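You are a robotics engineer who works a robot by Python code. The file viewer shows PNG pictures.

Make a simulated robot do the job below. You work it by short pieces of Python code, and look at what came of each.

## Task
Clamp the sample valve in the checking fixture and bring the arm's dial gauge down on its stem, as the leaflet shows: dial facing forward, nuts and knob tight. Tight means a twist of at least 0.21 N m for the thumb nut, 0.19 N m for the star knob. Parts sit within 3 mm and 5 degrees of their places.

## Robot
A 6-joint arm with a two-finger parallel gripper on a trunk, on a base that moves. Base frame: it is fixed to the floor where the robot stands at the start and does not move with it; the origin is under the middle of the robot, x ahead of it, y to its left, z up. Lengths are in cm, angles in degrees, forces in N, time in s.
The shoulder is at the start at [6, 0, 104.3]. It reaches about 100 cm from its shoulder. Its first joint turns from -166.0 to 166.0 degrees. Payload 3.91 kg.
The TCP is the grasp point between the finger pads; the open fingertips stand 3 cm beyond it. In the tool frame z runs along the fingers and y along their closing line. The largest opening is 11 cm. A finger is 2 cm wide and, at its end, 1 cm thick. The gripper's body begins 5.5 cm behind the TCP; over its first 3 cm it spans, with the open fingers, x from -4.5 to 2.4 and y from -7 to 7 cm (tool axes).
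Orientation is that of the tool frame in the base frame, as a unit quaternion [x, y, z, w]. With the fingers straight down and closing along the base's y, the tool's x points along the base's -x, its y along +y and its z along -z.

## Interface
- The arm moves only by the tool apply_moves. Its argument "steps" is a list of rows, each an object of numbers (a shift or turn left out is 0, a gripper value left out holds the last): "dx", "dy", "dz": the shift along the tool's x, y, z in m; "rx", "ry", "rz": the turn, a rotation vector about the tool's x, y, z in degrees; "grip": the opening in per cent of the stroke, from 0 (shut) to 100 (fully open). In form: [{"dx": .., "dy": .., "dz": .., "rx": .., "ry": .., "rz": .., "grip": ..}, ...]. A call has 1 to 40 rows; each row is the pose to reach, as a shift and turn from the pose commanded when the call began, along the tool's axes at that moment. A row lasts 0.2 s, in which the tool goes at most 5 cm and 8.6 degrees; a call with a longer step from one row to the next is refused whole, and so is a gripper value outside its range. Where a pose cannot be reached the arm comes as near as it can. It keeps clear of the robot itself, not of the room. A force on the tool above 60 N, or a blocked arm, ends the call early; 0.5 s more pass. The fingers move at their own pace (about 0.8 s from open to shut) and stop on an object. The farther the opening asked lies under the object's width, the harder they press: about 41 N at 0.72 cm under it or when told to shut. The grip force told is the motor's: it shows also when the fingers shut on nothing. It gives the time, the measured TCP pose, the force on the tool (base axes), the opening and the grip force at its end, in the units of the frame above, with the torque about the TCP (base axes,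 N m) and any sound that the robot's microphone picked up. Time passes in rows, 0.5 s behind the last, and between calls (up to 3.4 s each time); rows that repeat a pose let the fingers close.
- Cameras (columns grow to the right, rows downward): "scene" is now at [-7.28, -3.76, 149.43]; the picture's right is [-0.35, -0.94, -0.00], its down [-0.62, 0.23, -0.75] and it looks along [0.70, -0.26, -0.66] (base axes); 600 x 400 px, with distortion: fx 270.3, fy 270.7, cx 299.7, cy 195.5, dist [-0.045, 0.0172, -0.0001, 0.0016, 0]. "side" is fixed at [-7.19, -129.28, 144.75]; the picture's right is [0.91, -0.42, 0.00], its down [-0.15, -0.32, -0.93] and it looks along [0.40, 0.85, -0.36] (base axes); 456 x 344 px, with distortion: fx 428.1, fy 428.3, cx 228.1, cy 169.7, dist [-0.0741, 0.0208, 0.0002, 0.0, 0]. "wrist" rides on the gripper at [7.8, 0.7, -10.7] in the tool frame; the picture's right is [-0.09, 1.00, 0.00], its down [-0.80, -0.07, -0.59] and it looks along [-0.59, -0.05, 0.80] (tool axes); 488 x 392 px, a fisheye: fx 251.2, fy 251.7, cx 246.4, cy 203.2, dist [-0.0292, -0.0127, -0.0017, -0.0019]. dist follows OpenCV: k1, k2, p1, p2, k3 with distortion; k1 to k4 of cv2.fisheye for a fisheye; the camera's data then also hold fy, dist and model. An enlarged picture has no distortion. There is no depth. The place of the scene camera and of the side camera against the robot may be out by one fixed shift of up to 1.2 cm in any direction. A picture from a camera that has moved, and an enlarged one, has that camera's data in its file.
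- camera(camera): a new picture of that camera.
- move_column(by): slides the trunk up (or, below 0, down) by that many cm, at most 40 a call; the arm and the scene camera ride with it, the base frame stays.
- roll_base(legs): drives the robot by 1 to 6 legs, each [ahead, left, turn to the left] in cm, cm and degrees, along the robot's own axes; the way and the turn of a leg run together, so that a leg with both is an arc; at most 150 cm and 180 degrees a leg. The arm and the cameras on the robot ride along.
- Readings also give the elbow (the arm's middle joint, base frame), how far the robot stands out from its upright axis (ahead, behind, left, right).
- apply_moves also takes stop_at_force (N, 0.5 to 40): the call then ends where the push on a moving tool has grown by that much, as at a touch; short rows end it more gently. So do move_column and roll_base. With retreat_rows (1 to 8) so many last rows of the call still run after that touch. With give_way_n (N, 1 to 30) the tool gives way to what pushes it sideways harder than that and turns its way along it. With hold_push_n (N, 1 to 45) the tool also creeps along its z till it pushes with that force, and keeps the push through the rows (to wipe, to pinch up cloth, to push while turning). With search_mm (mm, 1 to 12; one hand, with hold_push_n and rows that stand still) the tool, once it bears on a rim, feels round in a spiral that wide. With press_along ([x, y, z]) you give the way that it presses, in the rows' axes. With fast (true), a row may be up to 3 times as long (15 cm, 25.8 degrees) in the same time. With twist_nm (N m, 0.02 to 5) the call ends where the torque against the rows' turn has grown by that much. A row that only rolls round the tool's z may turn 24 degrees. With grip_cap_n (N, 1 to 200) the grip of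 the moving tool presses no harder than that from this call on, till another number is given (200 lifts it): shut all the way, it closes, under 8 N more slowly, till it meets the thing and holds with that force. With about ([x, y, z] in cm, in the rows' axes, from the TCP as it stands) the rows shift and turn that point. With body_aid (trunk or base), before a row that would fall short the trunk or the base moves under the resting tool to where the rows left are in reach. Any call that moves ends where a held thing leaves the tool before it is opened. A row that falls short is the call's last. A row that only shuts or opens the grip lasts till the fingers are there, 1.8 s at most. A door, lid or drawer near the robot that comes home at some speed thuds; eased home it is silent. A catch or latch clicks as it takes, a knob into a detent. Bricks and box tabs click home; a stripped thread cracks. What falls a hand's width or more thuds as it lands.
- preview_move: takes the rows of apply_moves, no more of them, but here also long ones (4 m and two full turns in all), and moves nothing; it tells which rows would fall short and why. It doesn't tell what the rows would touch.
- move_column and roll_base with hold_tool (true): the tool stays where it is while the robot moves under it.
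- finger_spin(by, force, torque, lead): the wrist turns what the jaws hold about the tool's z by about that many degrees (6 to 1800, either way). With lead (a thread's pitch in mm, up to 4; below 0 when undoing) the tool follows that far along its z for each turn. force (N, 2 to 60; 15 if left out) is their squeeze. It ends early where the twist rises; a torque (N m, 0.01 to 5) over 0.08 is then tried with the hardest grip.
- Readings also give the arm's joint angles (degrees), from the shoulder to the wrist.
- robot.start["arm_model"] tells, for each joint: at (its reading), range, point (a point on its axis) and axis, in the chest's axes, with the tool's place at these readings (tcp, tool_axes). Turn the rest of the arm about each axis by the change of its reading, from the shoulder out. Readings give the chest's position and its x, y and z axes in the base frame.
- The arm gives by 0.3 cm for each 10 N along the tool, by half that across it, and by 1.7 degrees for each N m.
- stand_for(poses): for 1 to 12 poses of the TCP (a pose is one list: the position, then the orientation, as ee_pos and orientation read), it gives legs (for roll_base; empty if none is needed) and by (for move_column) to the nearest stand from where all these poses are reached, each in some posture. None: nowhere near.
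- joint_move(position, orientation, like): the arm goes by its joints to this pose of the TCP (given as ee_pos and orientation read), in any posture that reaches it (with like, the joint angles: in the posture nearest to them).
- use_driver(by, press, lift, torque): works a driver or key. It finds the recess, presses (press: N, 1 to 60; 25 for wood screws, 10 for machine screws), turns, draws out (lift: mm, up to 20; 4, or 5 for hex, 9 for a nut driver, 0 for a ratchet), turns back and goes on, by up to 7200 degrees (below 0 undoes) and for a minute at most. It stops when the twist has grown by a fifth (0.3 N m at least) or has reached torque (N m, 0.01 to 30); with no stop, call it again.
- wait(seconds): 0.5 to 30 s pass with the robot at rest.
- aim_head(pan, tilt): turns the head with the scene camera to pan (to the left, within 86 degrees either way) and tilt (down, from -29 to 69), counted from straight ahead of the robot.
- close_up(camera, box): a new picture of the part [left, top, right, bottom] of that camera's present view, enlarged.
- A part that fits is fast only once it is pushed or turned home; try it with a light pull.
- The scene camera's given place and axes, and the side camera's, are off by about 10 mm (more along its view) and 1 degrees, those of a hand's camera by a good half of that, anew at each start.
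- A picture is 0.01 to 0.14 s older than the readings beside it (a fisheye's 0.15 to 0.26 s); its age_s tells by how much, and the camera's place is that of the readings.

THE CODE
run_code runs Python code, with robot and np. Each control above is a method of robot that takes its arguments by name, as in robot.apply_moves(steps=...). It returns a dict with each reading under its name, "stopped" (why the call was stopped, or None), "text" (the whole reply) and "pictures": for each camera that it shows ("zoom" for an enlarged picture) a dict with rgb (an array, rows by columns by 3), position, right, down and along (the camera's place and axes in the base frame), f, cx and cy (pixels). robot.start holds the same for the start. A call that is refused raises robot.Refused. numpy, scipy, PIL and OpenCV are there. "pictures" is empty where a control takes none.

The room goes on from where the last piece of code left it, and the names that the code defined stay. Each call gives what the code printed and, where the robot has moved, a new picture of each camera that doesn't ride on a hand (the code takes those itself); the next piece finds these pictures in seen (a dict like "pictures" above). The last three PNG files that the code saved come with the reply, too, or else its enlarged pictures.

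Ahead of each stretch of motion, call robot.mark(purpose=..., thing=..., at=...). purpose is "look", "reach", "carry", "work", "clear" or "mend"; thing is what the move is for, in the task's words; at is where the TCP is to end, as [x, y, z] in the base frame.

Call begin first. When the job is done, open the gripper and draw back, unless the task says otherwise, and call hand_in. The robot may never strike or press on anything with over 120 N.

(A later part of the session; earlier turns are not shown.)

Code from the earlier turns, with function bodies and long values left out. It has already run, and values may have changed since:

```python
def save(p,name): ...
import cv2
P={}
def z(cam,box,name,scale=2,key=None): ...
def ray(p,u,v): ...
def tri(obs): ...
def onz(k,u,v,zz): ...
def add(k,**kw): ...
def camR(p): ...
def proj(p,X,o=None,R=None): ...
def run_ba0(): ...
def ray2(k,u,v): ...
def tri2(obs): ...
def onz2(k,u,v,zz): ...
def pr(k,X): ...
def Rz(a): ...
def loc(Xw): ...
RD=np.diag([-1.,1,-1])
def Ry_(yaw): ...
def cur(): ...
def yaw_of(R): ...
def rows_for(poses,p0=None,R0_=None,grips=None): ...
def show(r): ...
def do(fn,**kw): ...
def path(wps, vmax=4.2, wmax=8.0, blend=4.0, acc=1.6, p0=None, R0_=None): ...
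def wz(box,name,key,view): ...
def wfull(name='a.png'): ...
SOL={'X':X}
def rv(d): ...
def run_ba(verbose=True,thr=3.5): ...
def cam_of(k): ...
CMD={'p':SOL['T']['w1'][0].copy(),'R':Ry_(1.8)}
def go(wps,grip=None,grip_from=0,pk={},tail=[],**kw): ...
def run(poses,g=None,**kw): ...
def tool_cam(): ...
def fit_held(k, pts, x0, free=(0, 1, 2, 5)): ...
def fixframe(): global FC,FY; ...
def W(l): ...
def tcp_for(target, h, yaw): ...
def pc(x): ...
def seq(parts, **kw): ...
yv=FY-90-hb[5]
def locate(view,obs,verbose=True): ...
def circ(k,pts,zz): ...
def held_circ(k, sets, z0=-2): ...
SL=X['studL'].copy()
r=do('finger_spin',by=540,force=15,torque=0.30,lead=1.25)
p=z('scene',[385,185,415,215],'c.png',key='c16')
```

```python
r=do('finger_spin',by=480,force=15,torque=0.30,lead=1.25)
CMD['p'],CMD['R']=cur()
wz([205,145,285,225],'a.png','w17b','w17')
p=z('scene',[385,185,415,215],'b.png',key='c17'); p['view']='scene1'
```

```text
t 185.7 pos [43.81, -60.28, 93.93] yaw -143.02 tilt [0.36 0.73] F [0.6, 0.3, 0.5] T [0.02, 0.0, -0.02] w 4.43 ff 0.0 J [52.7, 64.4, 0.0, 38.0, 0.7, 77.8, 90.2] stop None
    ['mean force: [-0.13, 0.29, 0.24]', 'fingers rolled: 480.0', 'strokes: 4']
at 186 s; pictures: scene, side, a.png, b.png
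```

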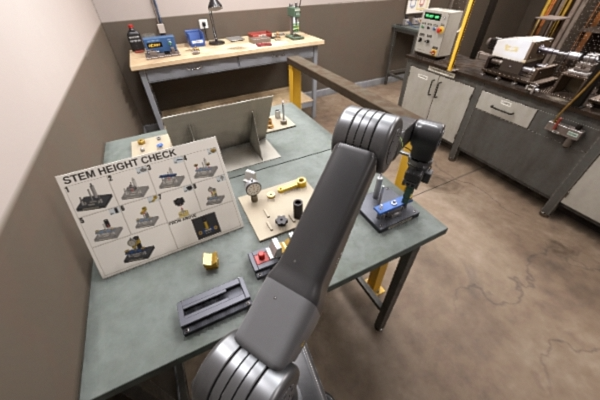

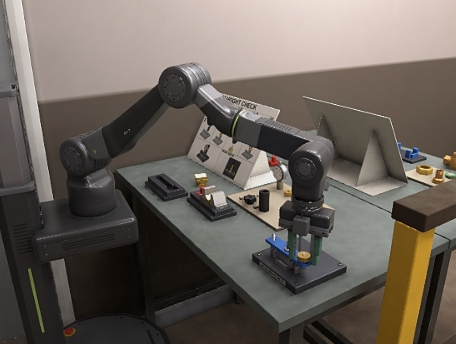

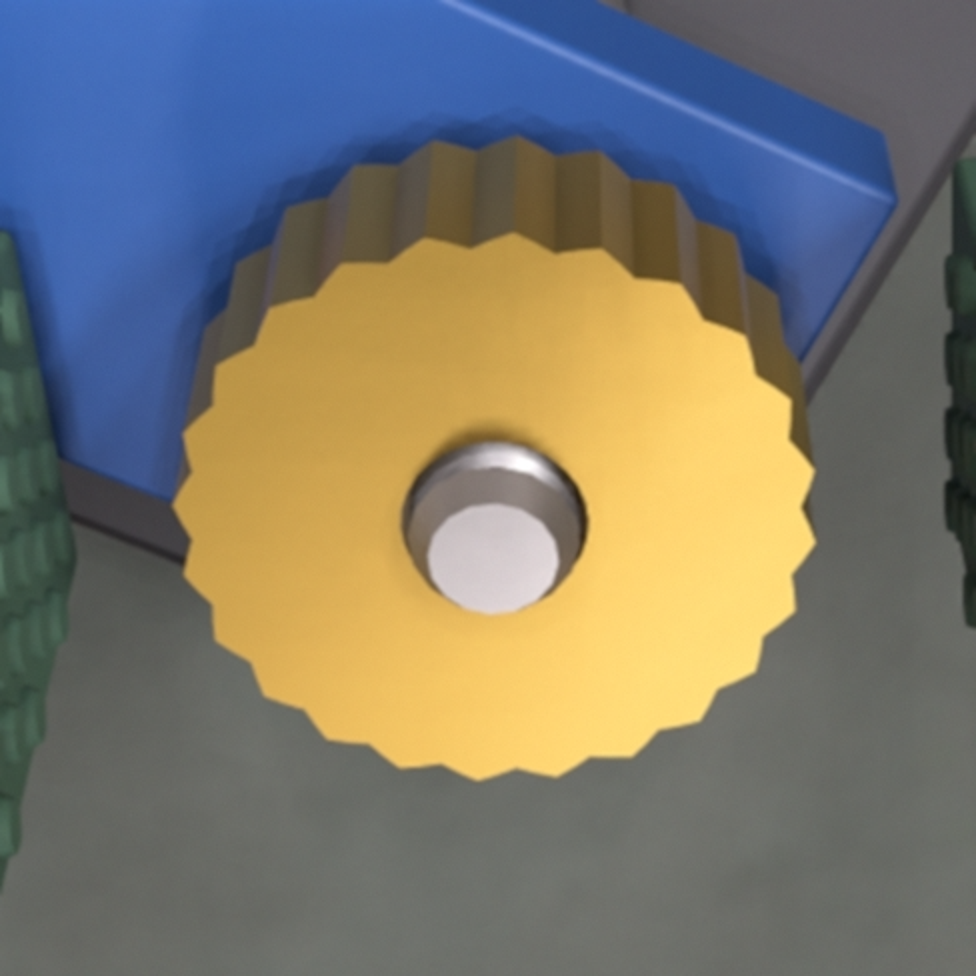

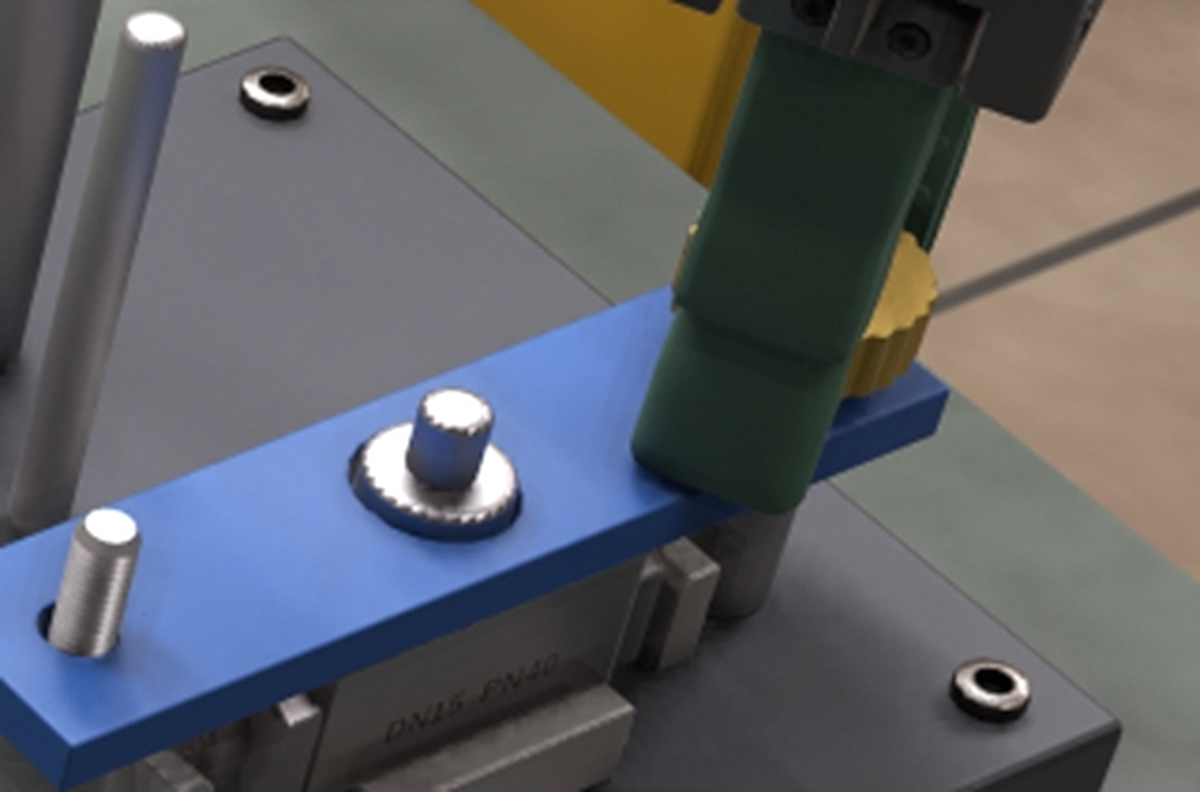

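```python
h17=held_circ('w17b',[(1.5,0,[(425,236),(514,232),(603,249),(682,282),(746,335),(791,399),(815,470),(816,542),(795,611),(756,672),(700,721),(633,757),(556,778),(479,781),(401,769),(329,740),(265,696),(215,640),(184,576),(173,506),(183,433),(216,365),(269,308),(340,263)])])
p,R=cur(); y0=yaw_of(R); CMD['p'],CMD['R']=p,R
# level the hand about the nut, lift the fingertips off the bar, and shut firmly
nutw=p+R@RD@h17
pn=nutw+np.array([0,0,1.9])
r=seq([('rows',[(pn,y0)]),('grip',0)],grip_cap_n=200)
```

```text
held [ 0.02  0.01 -1.6 ] maxres 0.011
t 186.9 pos [43.92, -60.27, 94.36] yaw -143.02 tilt [0. 0.] F [-0.2, 2.7, -0.7] T [0.01, -0.03, -0.01] w 2.85 ff 41.2 J [52.5, 64.2, 0.0, 38.1, -0.1, 77.7, 90.6] stop None
    ["joints allow a turn about the tool's z of: [80.0, -260.0]"]
at 187 s; pictures: scene, side
```

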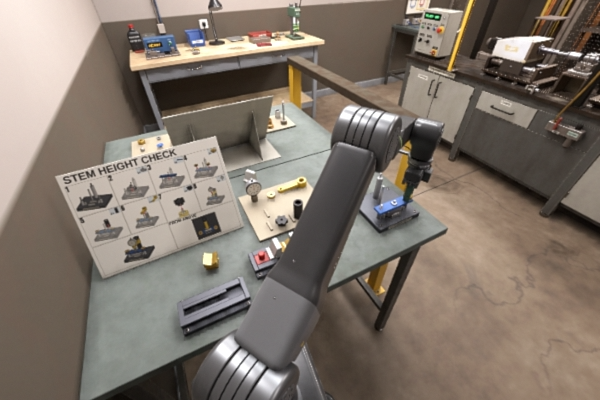

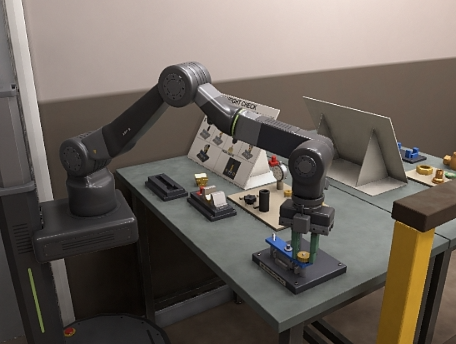

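```python
wz([205,145,285,225],'a.png','w18b','w18')
def twist(total,step,tq,**kw):
    n=int(round(total/step)); rows=[dict(rz=step*(i+1)) for i in range(n)]
    r=do('apply_moves',steps=rows,twist_nm=tq,**kw)
    CMD['R']=Ry_(yaw_of(cur()[1])); return r
r=twist(60,2,0.30)
wz([205,145,285,225],'b.png','w19b','w19')
```

```text
t 189.1 pos [43.95, -60.25, 94.35] yaw -151.87 tilt [-0.03  0.11] F [-0.8, 0.4, 1.1] T [-0.09, -0.05, -0.21] w 2.81 ff 41.6 J [52.5, 64.2, 0.0, 38.1, 0.0, 77.8, 99.4] stop stopped in row 5: the torque grew by the amount asked; the commanded pose is now the measured one
    ["joints allow a turn about the tool's z of: [70.0, -270.0]", 'stopped in row 5: the torque grew by the amount asked; the commanded pose is now the measured one']
at 189 s; pictures: scene, side, a.png, b.png
```

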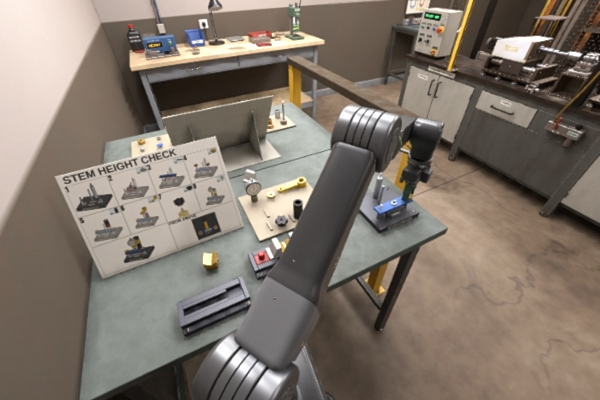

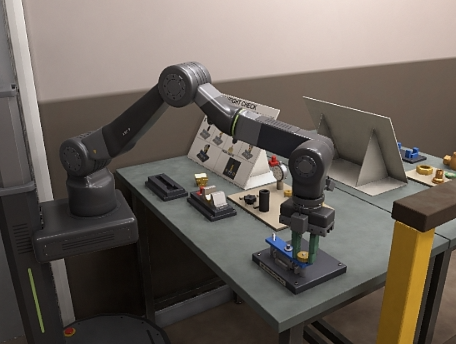

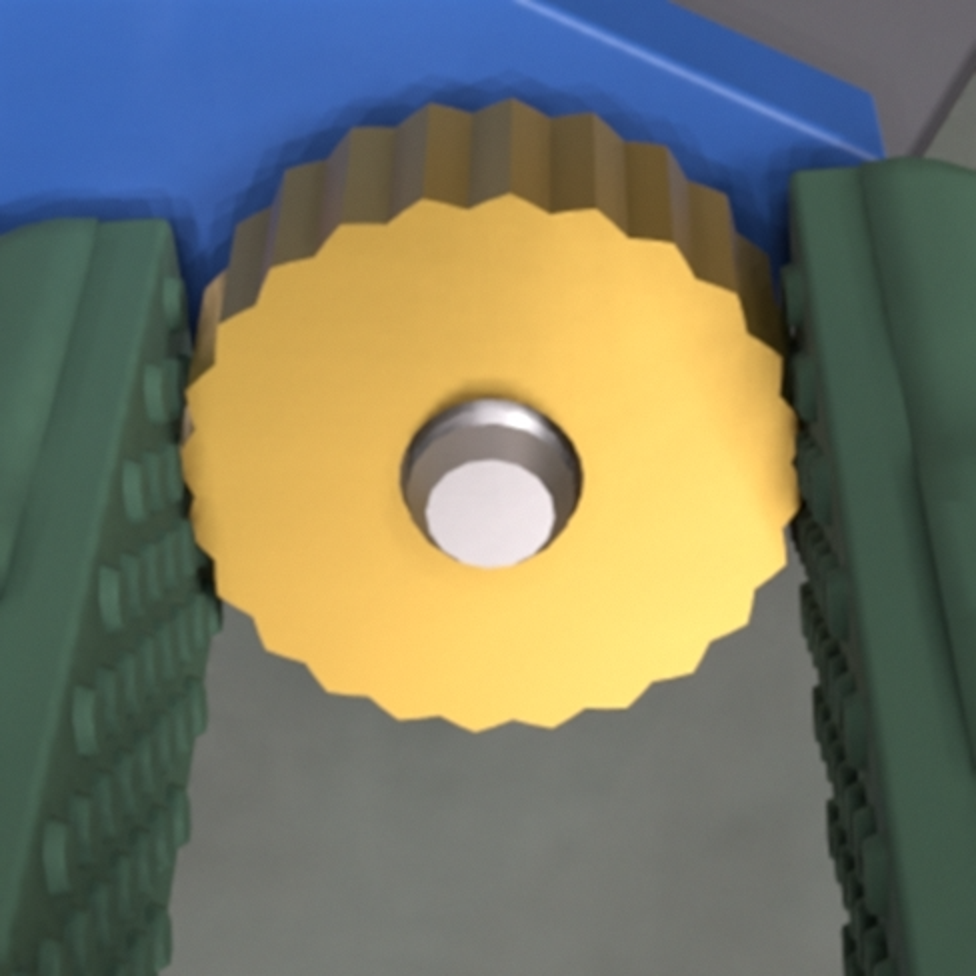

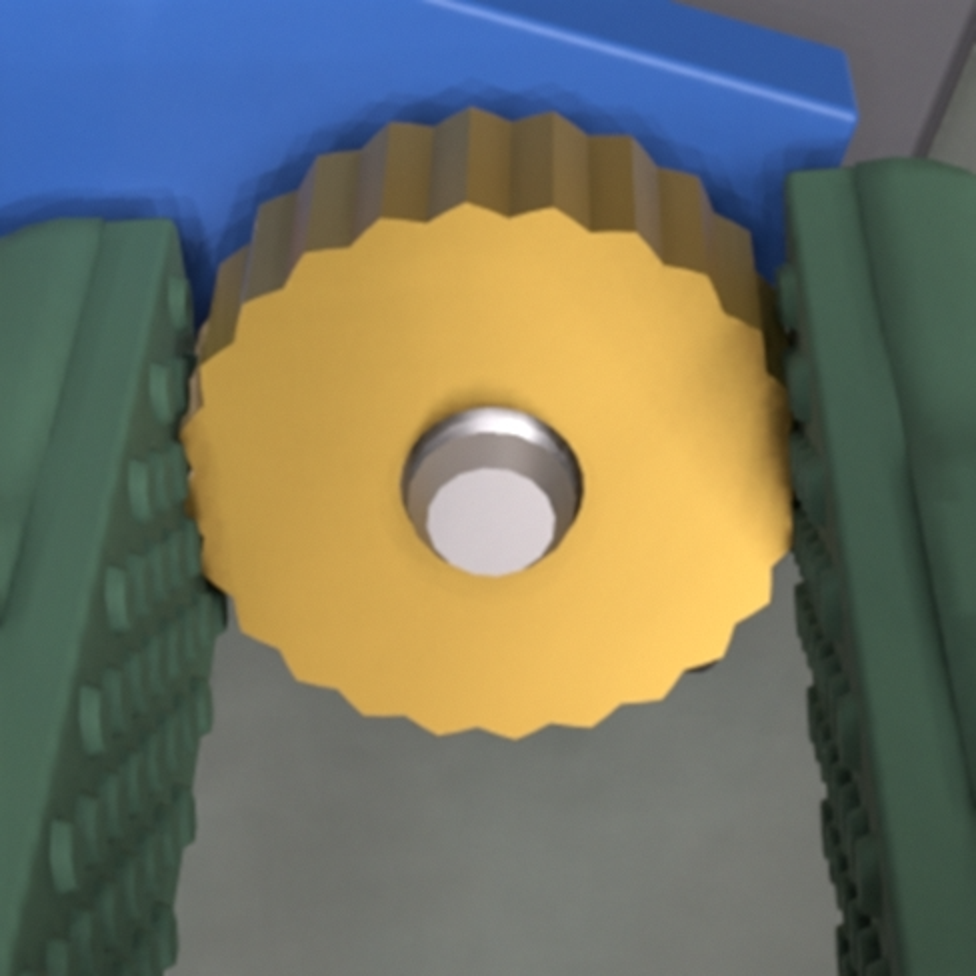

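```python
def teeth(k,z0=-1.9,rr=1.5):
    # phase of the 24 teeth on the nut's top face, in the hand's frame and in the room
    p=P[k]; im=cv2.GaussianBlur(p['rgb'].astype(np.float32),(0,0),.6); mt,mR=SOL['M']
    def samp(c,ang,r_):
        Xs=np.stack([c[0]+r_*np.cos(ang),c[1]+r_*np.sin(ang),np.full(len(ang),c[2])],1)
        uv=(proj(p,Xs@RD,mt,mR)+.5)/p['scale']-.5
        return cv2.remap(im,uv[:,0].astype(np.float32)[None],uv[:,1].astype(np.float32)[None],cv2.INTER_LINEAR)[0]
    return samp
r=do('apply_moves',steps=[dict(rz=a) for a in [1,2,3,4,4,4,4]],twist_nm=0.5)
CMD['R']=Ry_(yaw_of(cur()[1]))
wz([205,145,285,225],'b.png','w20b','w20')
```

```text
t 191.4 pos [43.96, -60.25, 94.35] yaw -154.93 tilt [-0.02  0.11] F [-0.9, -2.5, 0.6] T [-0.06, -0.02, 0.13] w 2.81 ff 41.2 J [52.4, 64.1, 0.0, 38.1, -0.1, 77.7, 102.6] stop None
    ['mean force: [-0.99, -1.42, 0.47]', "joints allow a turn about the tool's z of: [70.0, -270.0]"]
at 191 s; pictures: scene, side, b.png
```

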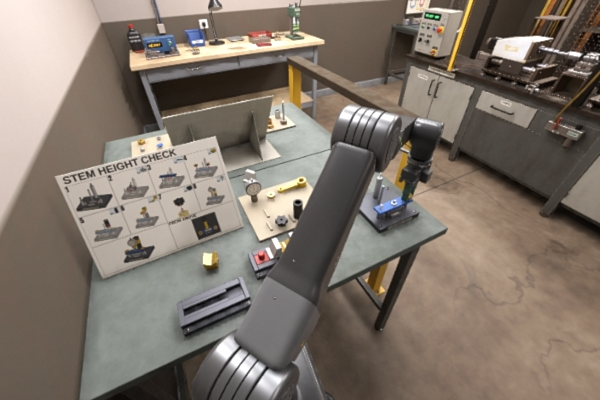

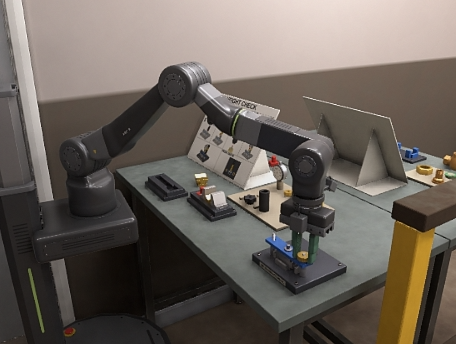

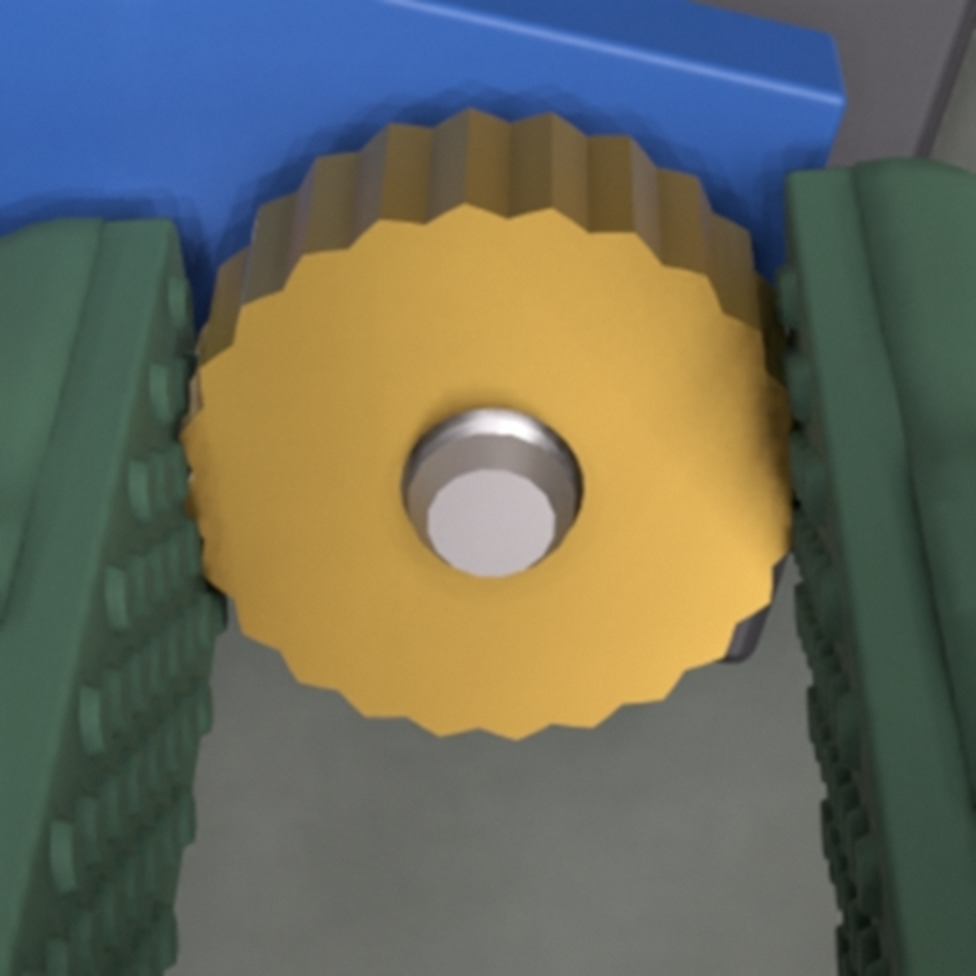

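```python
r=twist(60,2,0.19)
wz([205,145,285,225],'b.png','w21b','w21')
```

```text
t 192.5 pos [43.96, -60.25, 94.35] yaw -158.32 tilt [-0.13  0.09] F [-1.2, -0.3, 1.0] T [-0.01, 0.02, -0.17] w 2.81 ff 40.8 J [52.4, 64.2, 0.0, 38.0, -0.1, 77.8, 105.9] stop stopped in row 3: the torque grew by the amount asked; the commanded pose is now the measured one
    ["joints allow a turn about the tool's z of: [60.0, -270.0]", 'stopped in row 3: the torque grew by the amount asked; the commanded pose is now the measured one']
at 192 s; pictures: scene, side, b.png
```

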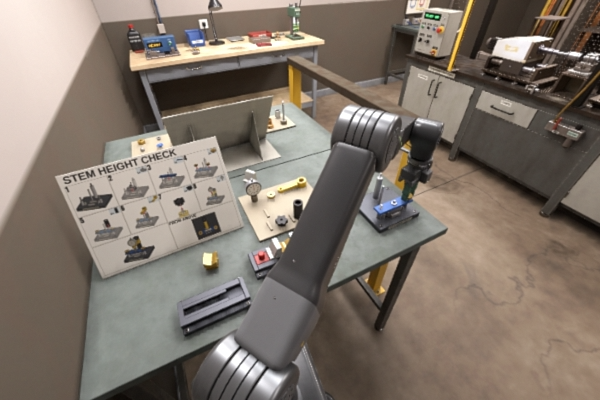

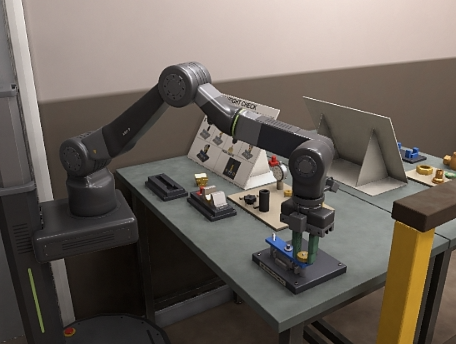

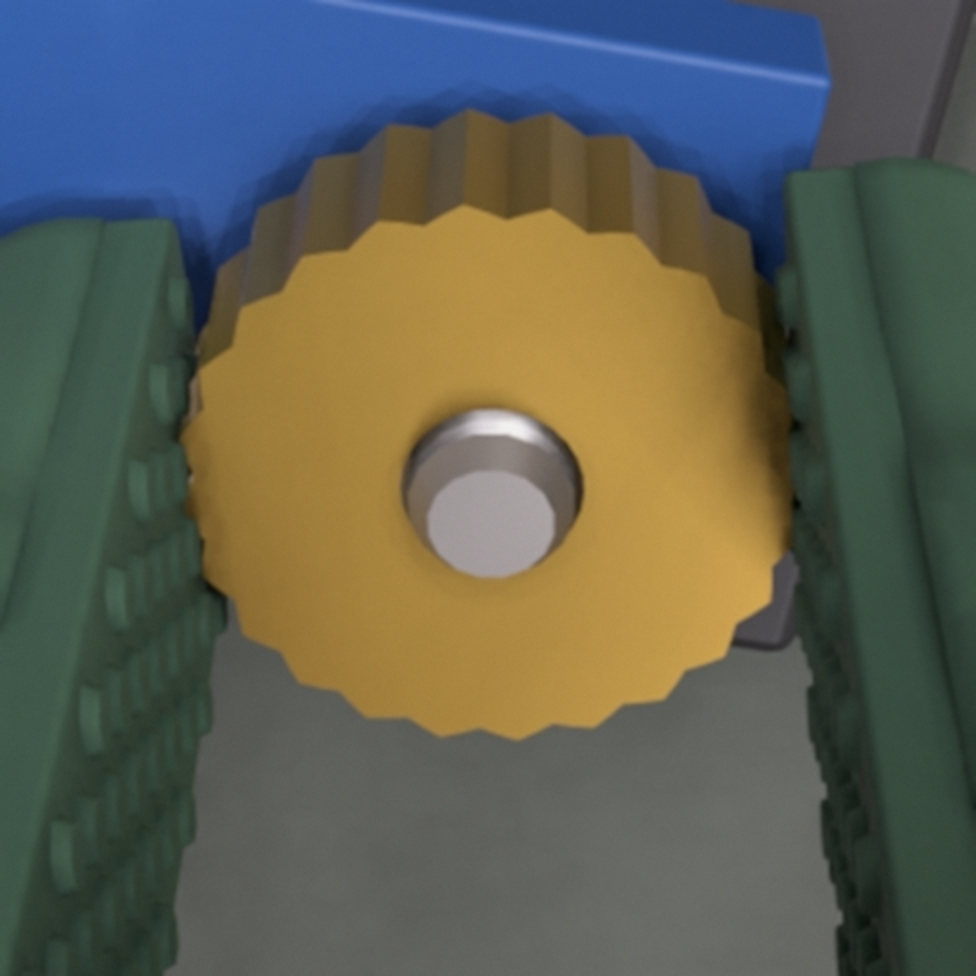

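```python
r=do('wait',seconds=0.5)
```

```text
t 193.0 pos [43.96, -60.25, 94.35] yaw -157.99 tilt [0. 0.] F [-1.3, 0.0, -0.3] T [-0.06, -0.05, -0.07] w 2.81 ff 40.9 J [52.4, 64.2, 0.0, 38.1, -0.1, 77.8, 105.7] stop None
    ['mean force: [-1.26, -0.05, 0.69]']
at 193 s; pictures: scene, side
```

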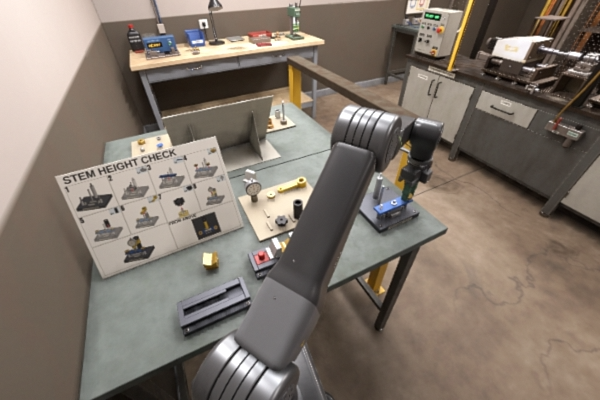

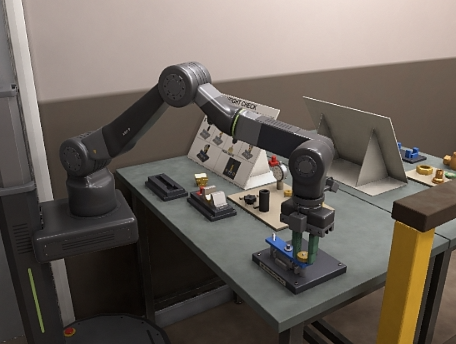

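```python
r=twist(54,1.5,0.40)
wz([205,145,285,225],'b.png','w22b','w22')
```

```text
t 198.3 pos [44.02, -60.19, 94.36] yaw -175.64 tilt [-0.12  0.22] F [-1.1, 0.6, -0.5] T [-0.03, -0.06, -0.13] w 2.81 ff 40.9 J [52.5, 64.3, 0.0, 37.9, 0.0, 77.9, 123.1] stop stopped in row 13: the torque grew by the amount asked; the commanded pose is now the measured one
    ["joints allow a turn about the tool's z of: [50.0, -290.0]", 'stopped in row 13: the torque grew by the amount asked; the commanded pose is now the measured one']
at 198 s; pictures: scene, side, b.png
```

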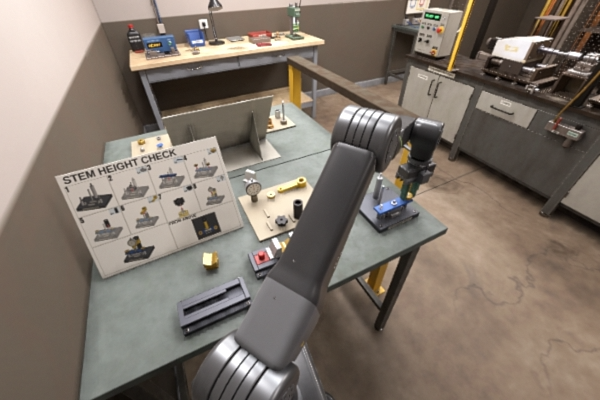

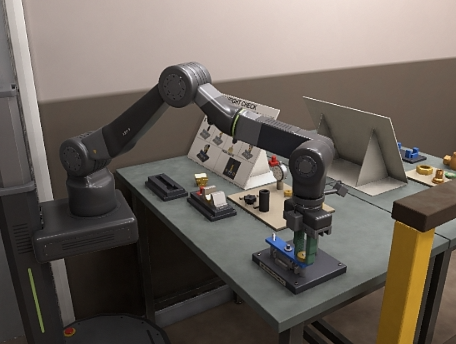

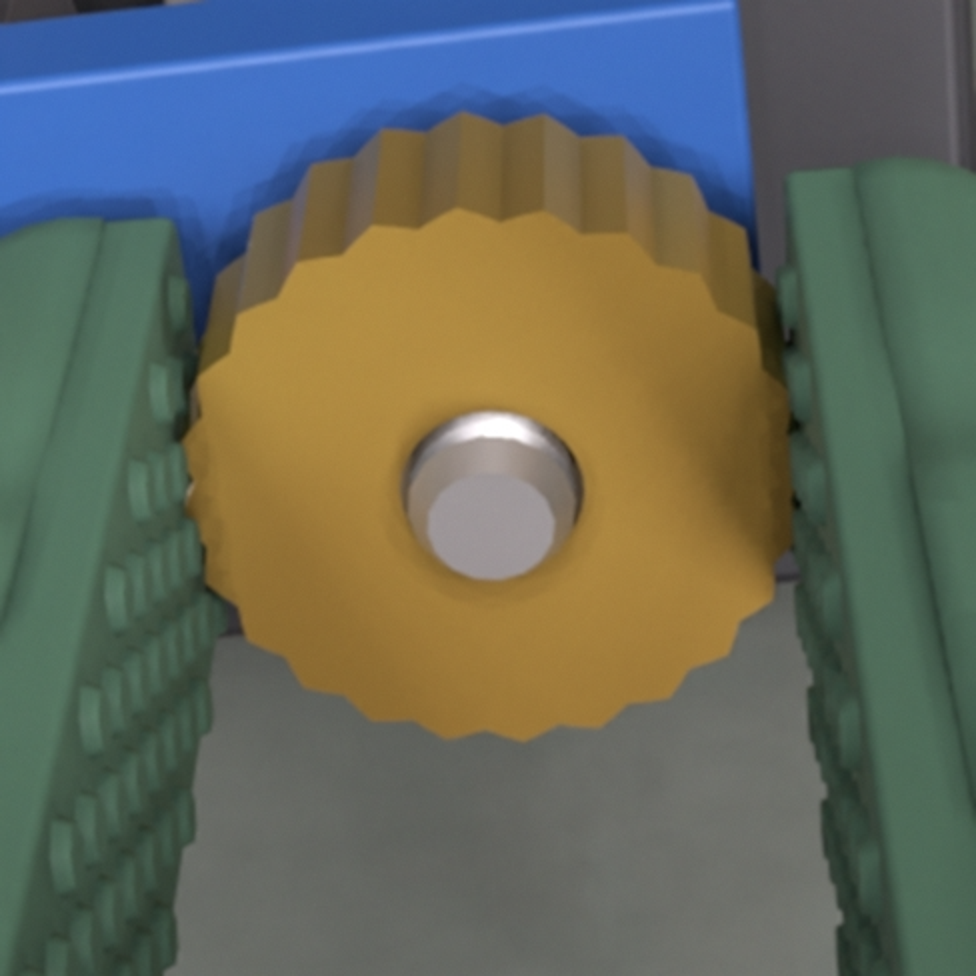

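```python
X=SOL['X']; NB=X['nutB'].copy()
p,R=cur(); CMD['p'],CMD['R']=p,R; y0=yaw_of(R)
robot.mark(purpose='clear',thing='thumb nut',at=[p[0],p[1],102])
seq([('grip',4.3)])
robot.mark(purpose='reach',thing='second thumb nut',at=[NB[0],NB[1],89.3])
r=go([((p[0],p[1],104.5),y0),((NB[0]-1,NB[1]-2.5,103.5),-86),((NB[0],NB[1],95),yv),((NB[0],NB[1],91.5),yv)],pk=dict(blend=5,acc=1.3))
wfull()
wz([130,20,420,260],'b.png','w23a','w23')
wz([205,125,285,205],'c.png','w23b','w23')
```

```text
t 199.1 pos [43.98, -60.22, 94.37] yaw -175.07 tilt [-0.13  0.45] F [-0.6, 0.0, -0.5] T [-0.02, 0.0, -0.04] w 4.34 ff 0.0 J [52.5, 64.4, 0.0, 37.6, 0.0, 78.1, 122.6] stop None
    ['mean force: [-0.4, 0.96, 0.0]', "joints allow a turn about the tool's z of: [50.0, -290.0]"]
t 203.5 pos [65.96, -18.88, 91.44] yaw -82.54 tilt [ 0.1  -0.24] F [0.0, 0.5, 0.6] T [0.0, 0.02, -0.01] w 4.34 ff 0.0 J [11.5, 55.2, 0.0, 61.9, -0.2, 62.6, 71.2] stop None
    ["joints allow a turn about the tool's z of: [100.0, -240.0]"]
cam in tool [  7.53   0.73 -10.69]
at 203 s; pictures: scene, side, a.png, b.png, c.png
```

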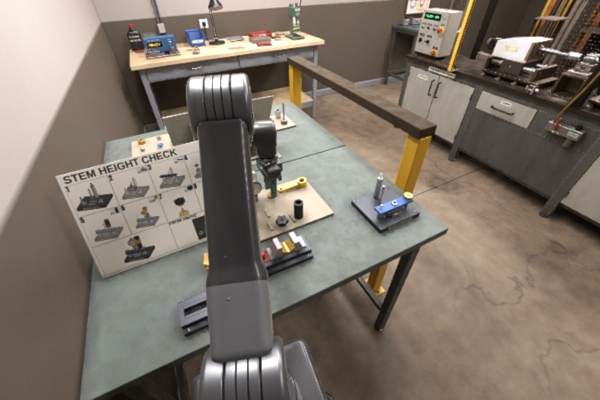

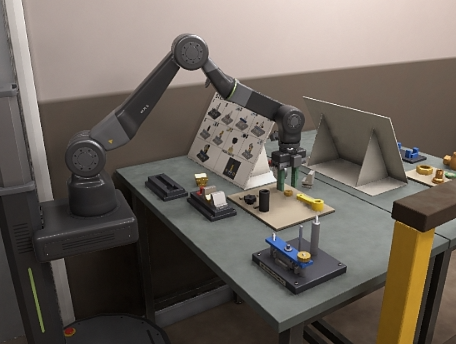

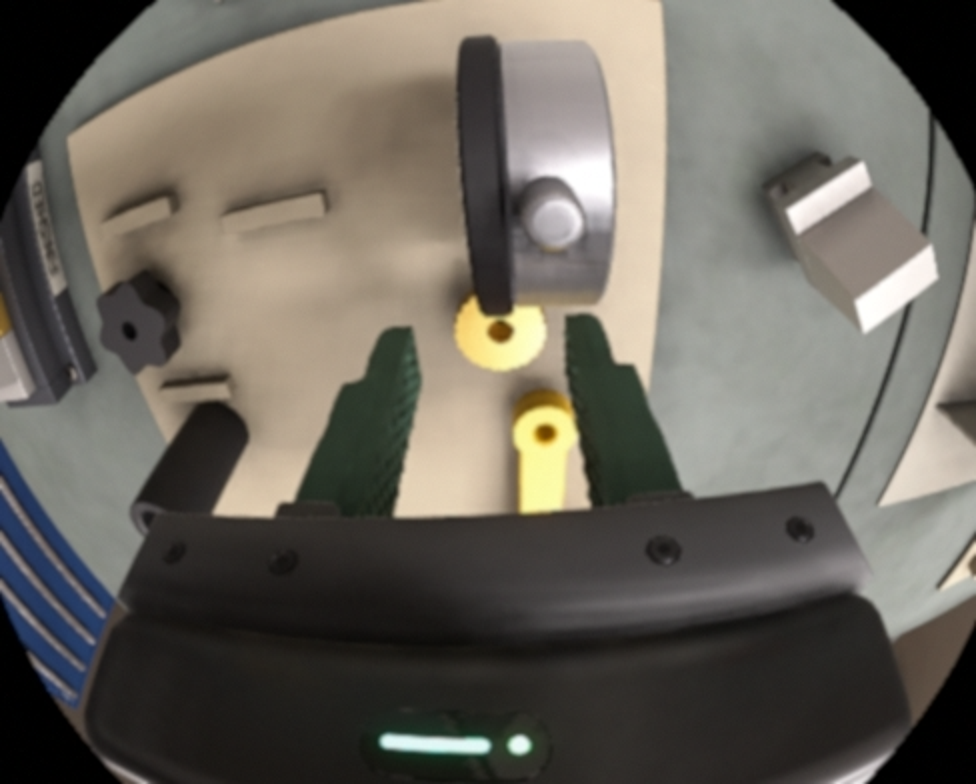

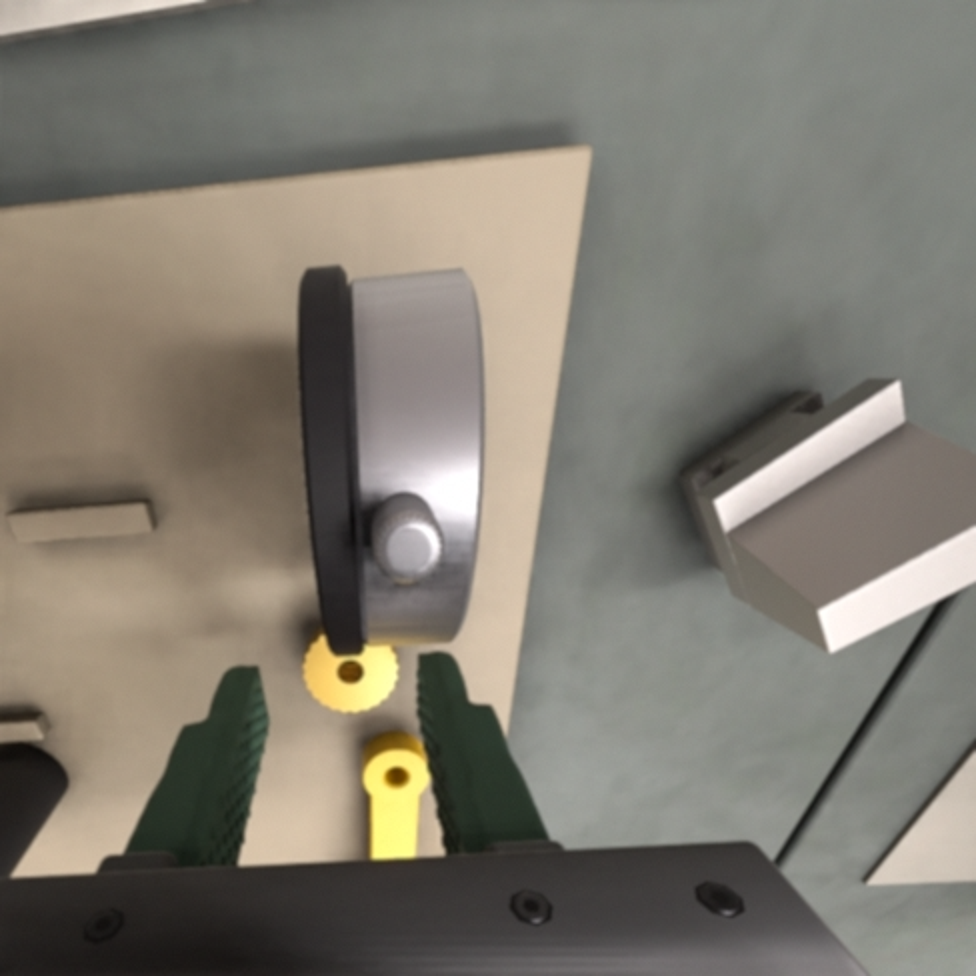

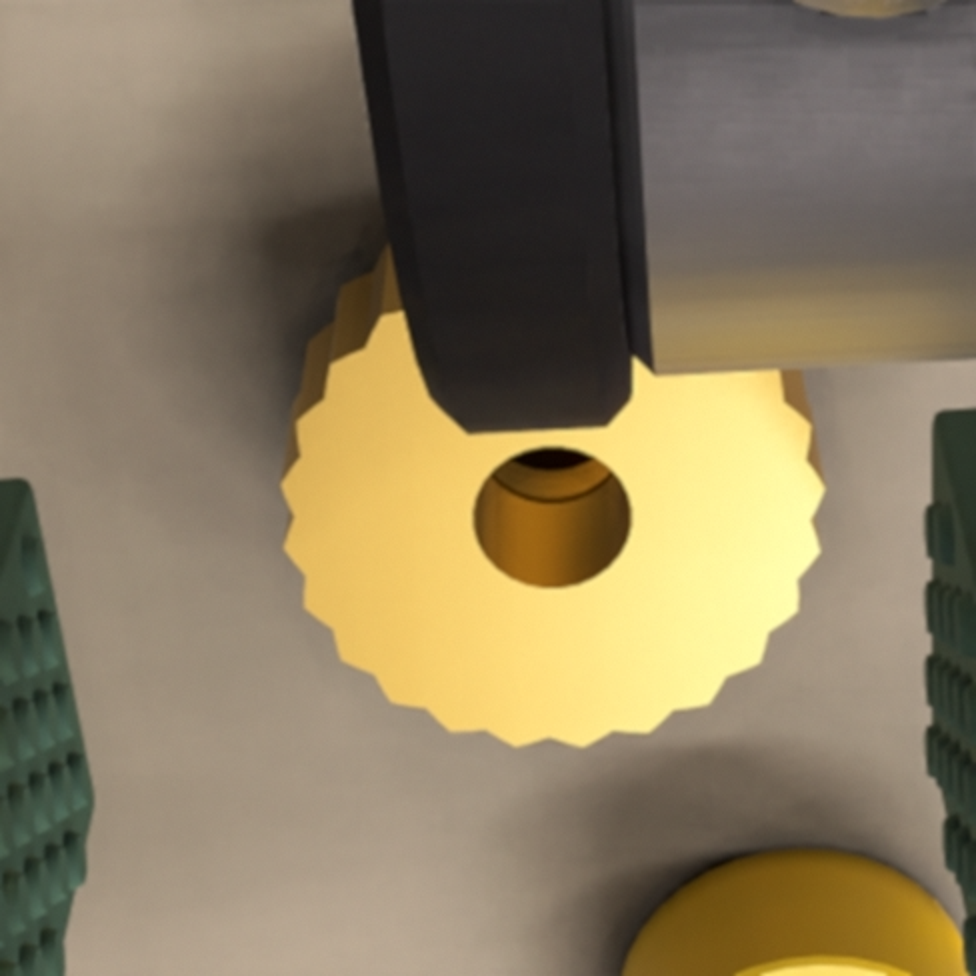

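```python
hB=held_circ('w23b',[(1.5,0,[(281,485),(283,548),(304,608),(341,660),(391,703),(451,732),(516,747),(583,748),(649,733),(710,704),(760,662),(798,611),(821,552),(825,490),(811,428),(296,420),(329,363)]),(.438,0,[(473,518),(632,516),(552,447),(553,588)])],z0=-4)
T=locate('w23',{'w23b':dict(nutB=(553,518)),'w23a':dict(armsm=(397,776),dialtop=(409,549),tBL=(590,148))})
print(NB-Rz(yaw_of(T[1]))@hB)
wz([215,10,320,165],'a.png','w23c','w23')
CMD['p']=NB-Rz(yaw_of(T[1]))@hB; CMD['R']=Ry_(yv)
r=go([((NB[0],NB[1],90.4),yv),((NB[0],NB[1],89.35),yv)],pk=dict(vmax=1.0,acc=.5),tail=[0],grip_cap_n=20)
wz([205,145,285,225],'b.png','w24b','w24')
```

```text
held [ 0.19  0.28 -4.37] maxres 0.007
w23 tcp [ 65.96 -18.97  91.65] yaw -82.62 tilt [ 0.17 -0.2 ] cmd [ 66.27 -19.11  91.5 ] res [-0.2 -0.3  0.6  1.5 -0.3  0.2  1.   0.3]
[ 65.98 -18.96  91.69]
t 205.7 pos [66.21, -19.12, 89.14] yaw -82.54 tilt [0. 0.] F [0.5, -0.2, 0.4] T [0.0, 0.0, 0.01] w 2.92 ff 19.0 J [11.6, 57.5, 0.0, 61.5, -0.2, 60.8, 71.1] stop None
    ["joints allow a turn about the tool's z of: [100.0, -240.0]"]
at 206 s; pictures: scene, side, a.png, b.png
```

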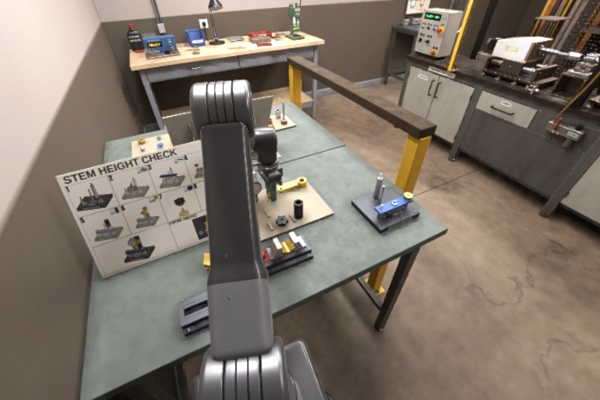

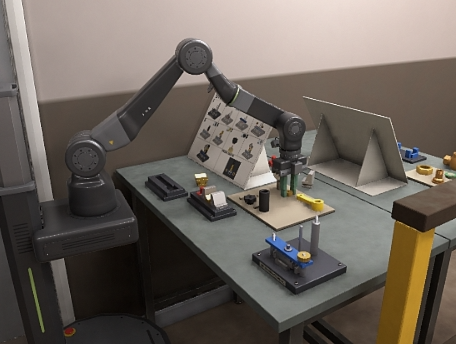

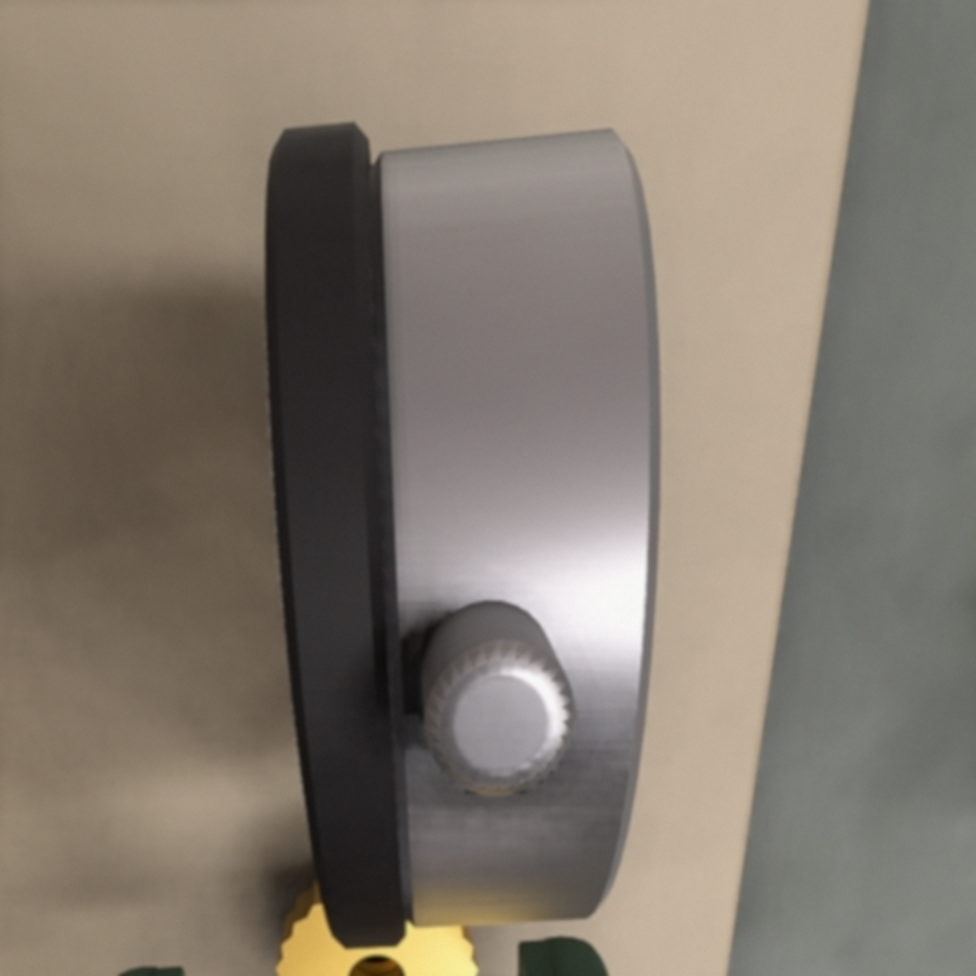

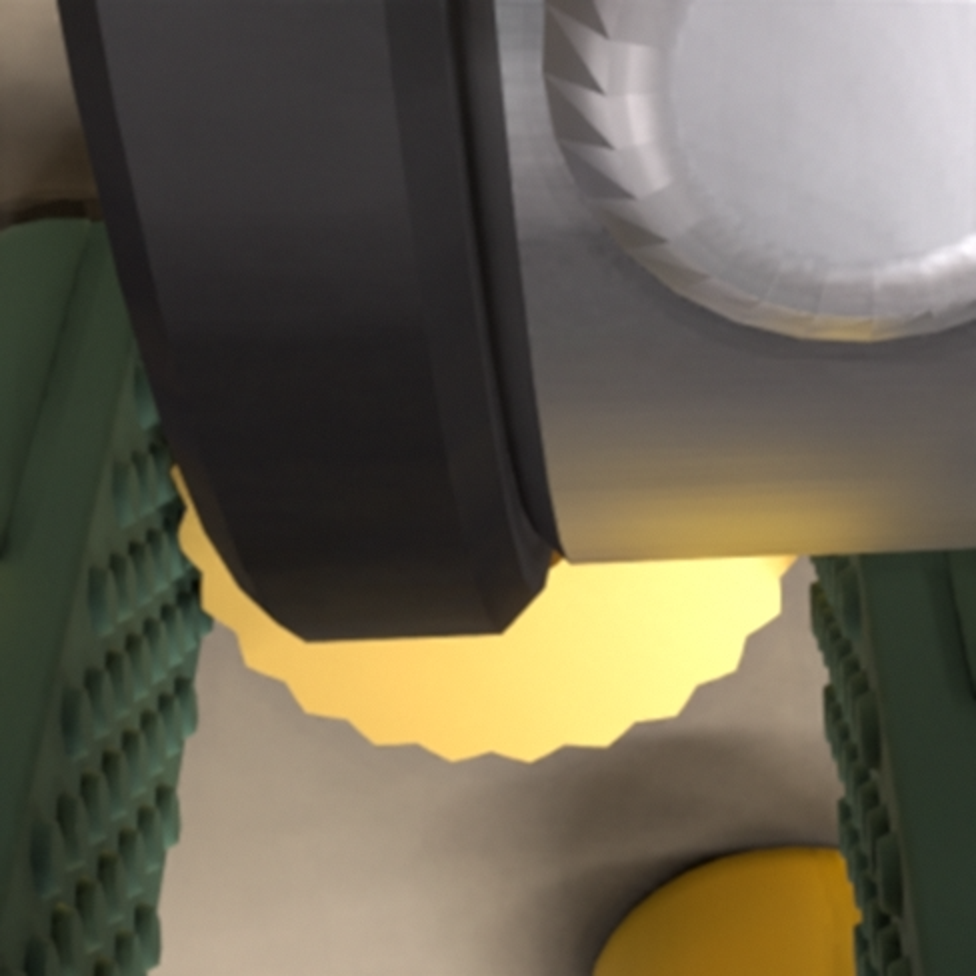

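```python
hn=np.array([0.03,0,-1.82]); CMD['p']=np.array([NB[0],NB[1],89.15])
tgt=tcp_for(SL+[0,0,1.6+0.5],hn,yv); print(tgt)
robot.mark(purpose='carry',thing='second thumb nut',at=list(tgt-[0,0,1.8]))
r=go([((NB[0],NB[1]-.3,103),yv),((tgt[0]+.3,tgt[1]+1.5,103),yv),(tgt+[0,0,2.5],yv),(tgt,yv)],pk=dict(blend=5,acc=1.3))
wz([205,145,285,225],'a.png','w25b','w25')
wz([150,60,420,260],'b.png','w25a','w25')
p=z('side',[258,218,298,258],'c.png',key='s25'); p['view']='side'
```

```text
[ 42.59 -49.11  96.53]
t 209.5 pos [42.74, -49.16, 96.61] yaw -82.54 tilt [0. 0.] F [0.7, -0.3, -1.5] T [-0.03, 0.0, -0.03] w 2.92 ff 18.6 J [47.1, 49.8, 0.0, 63.2, -0.1, 66.8, 35.5] stop None
    ["joints allow a turn about the tool's z of: [130.0, -200.0]"]
at 209 s; pictures: scene, side, a.png, b.png, c.png
```

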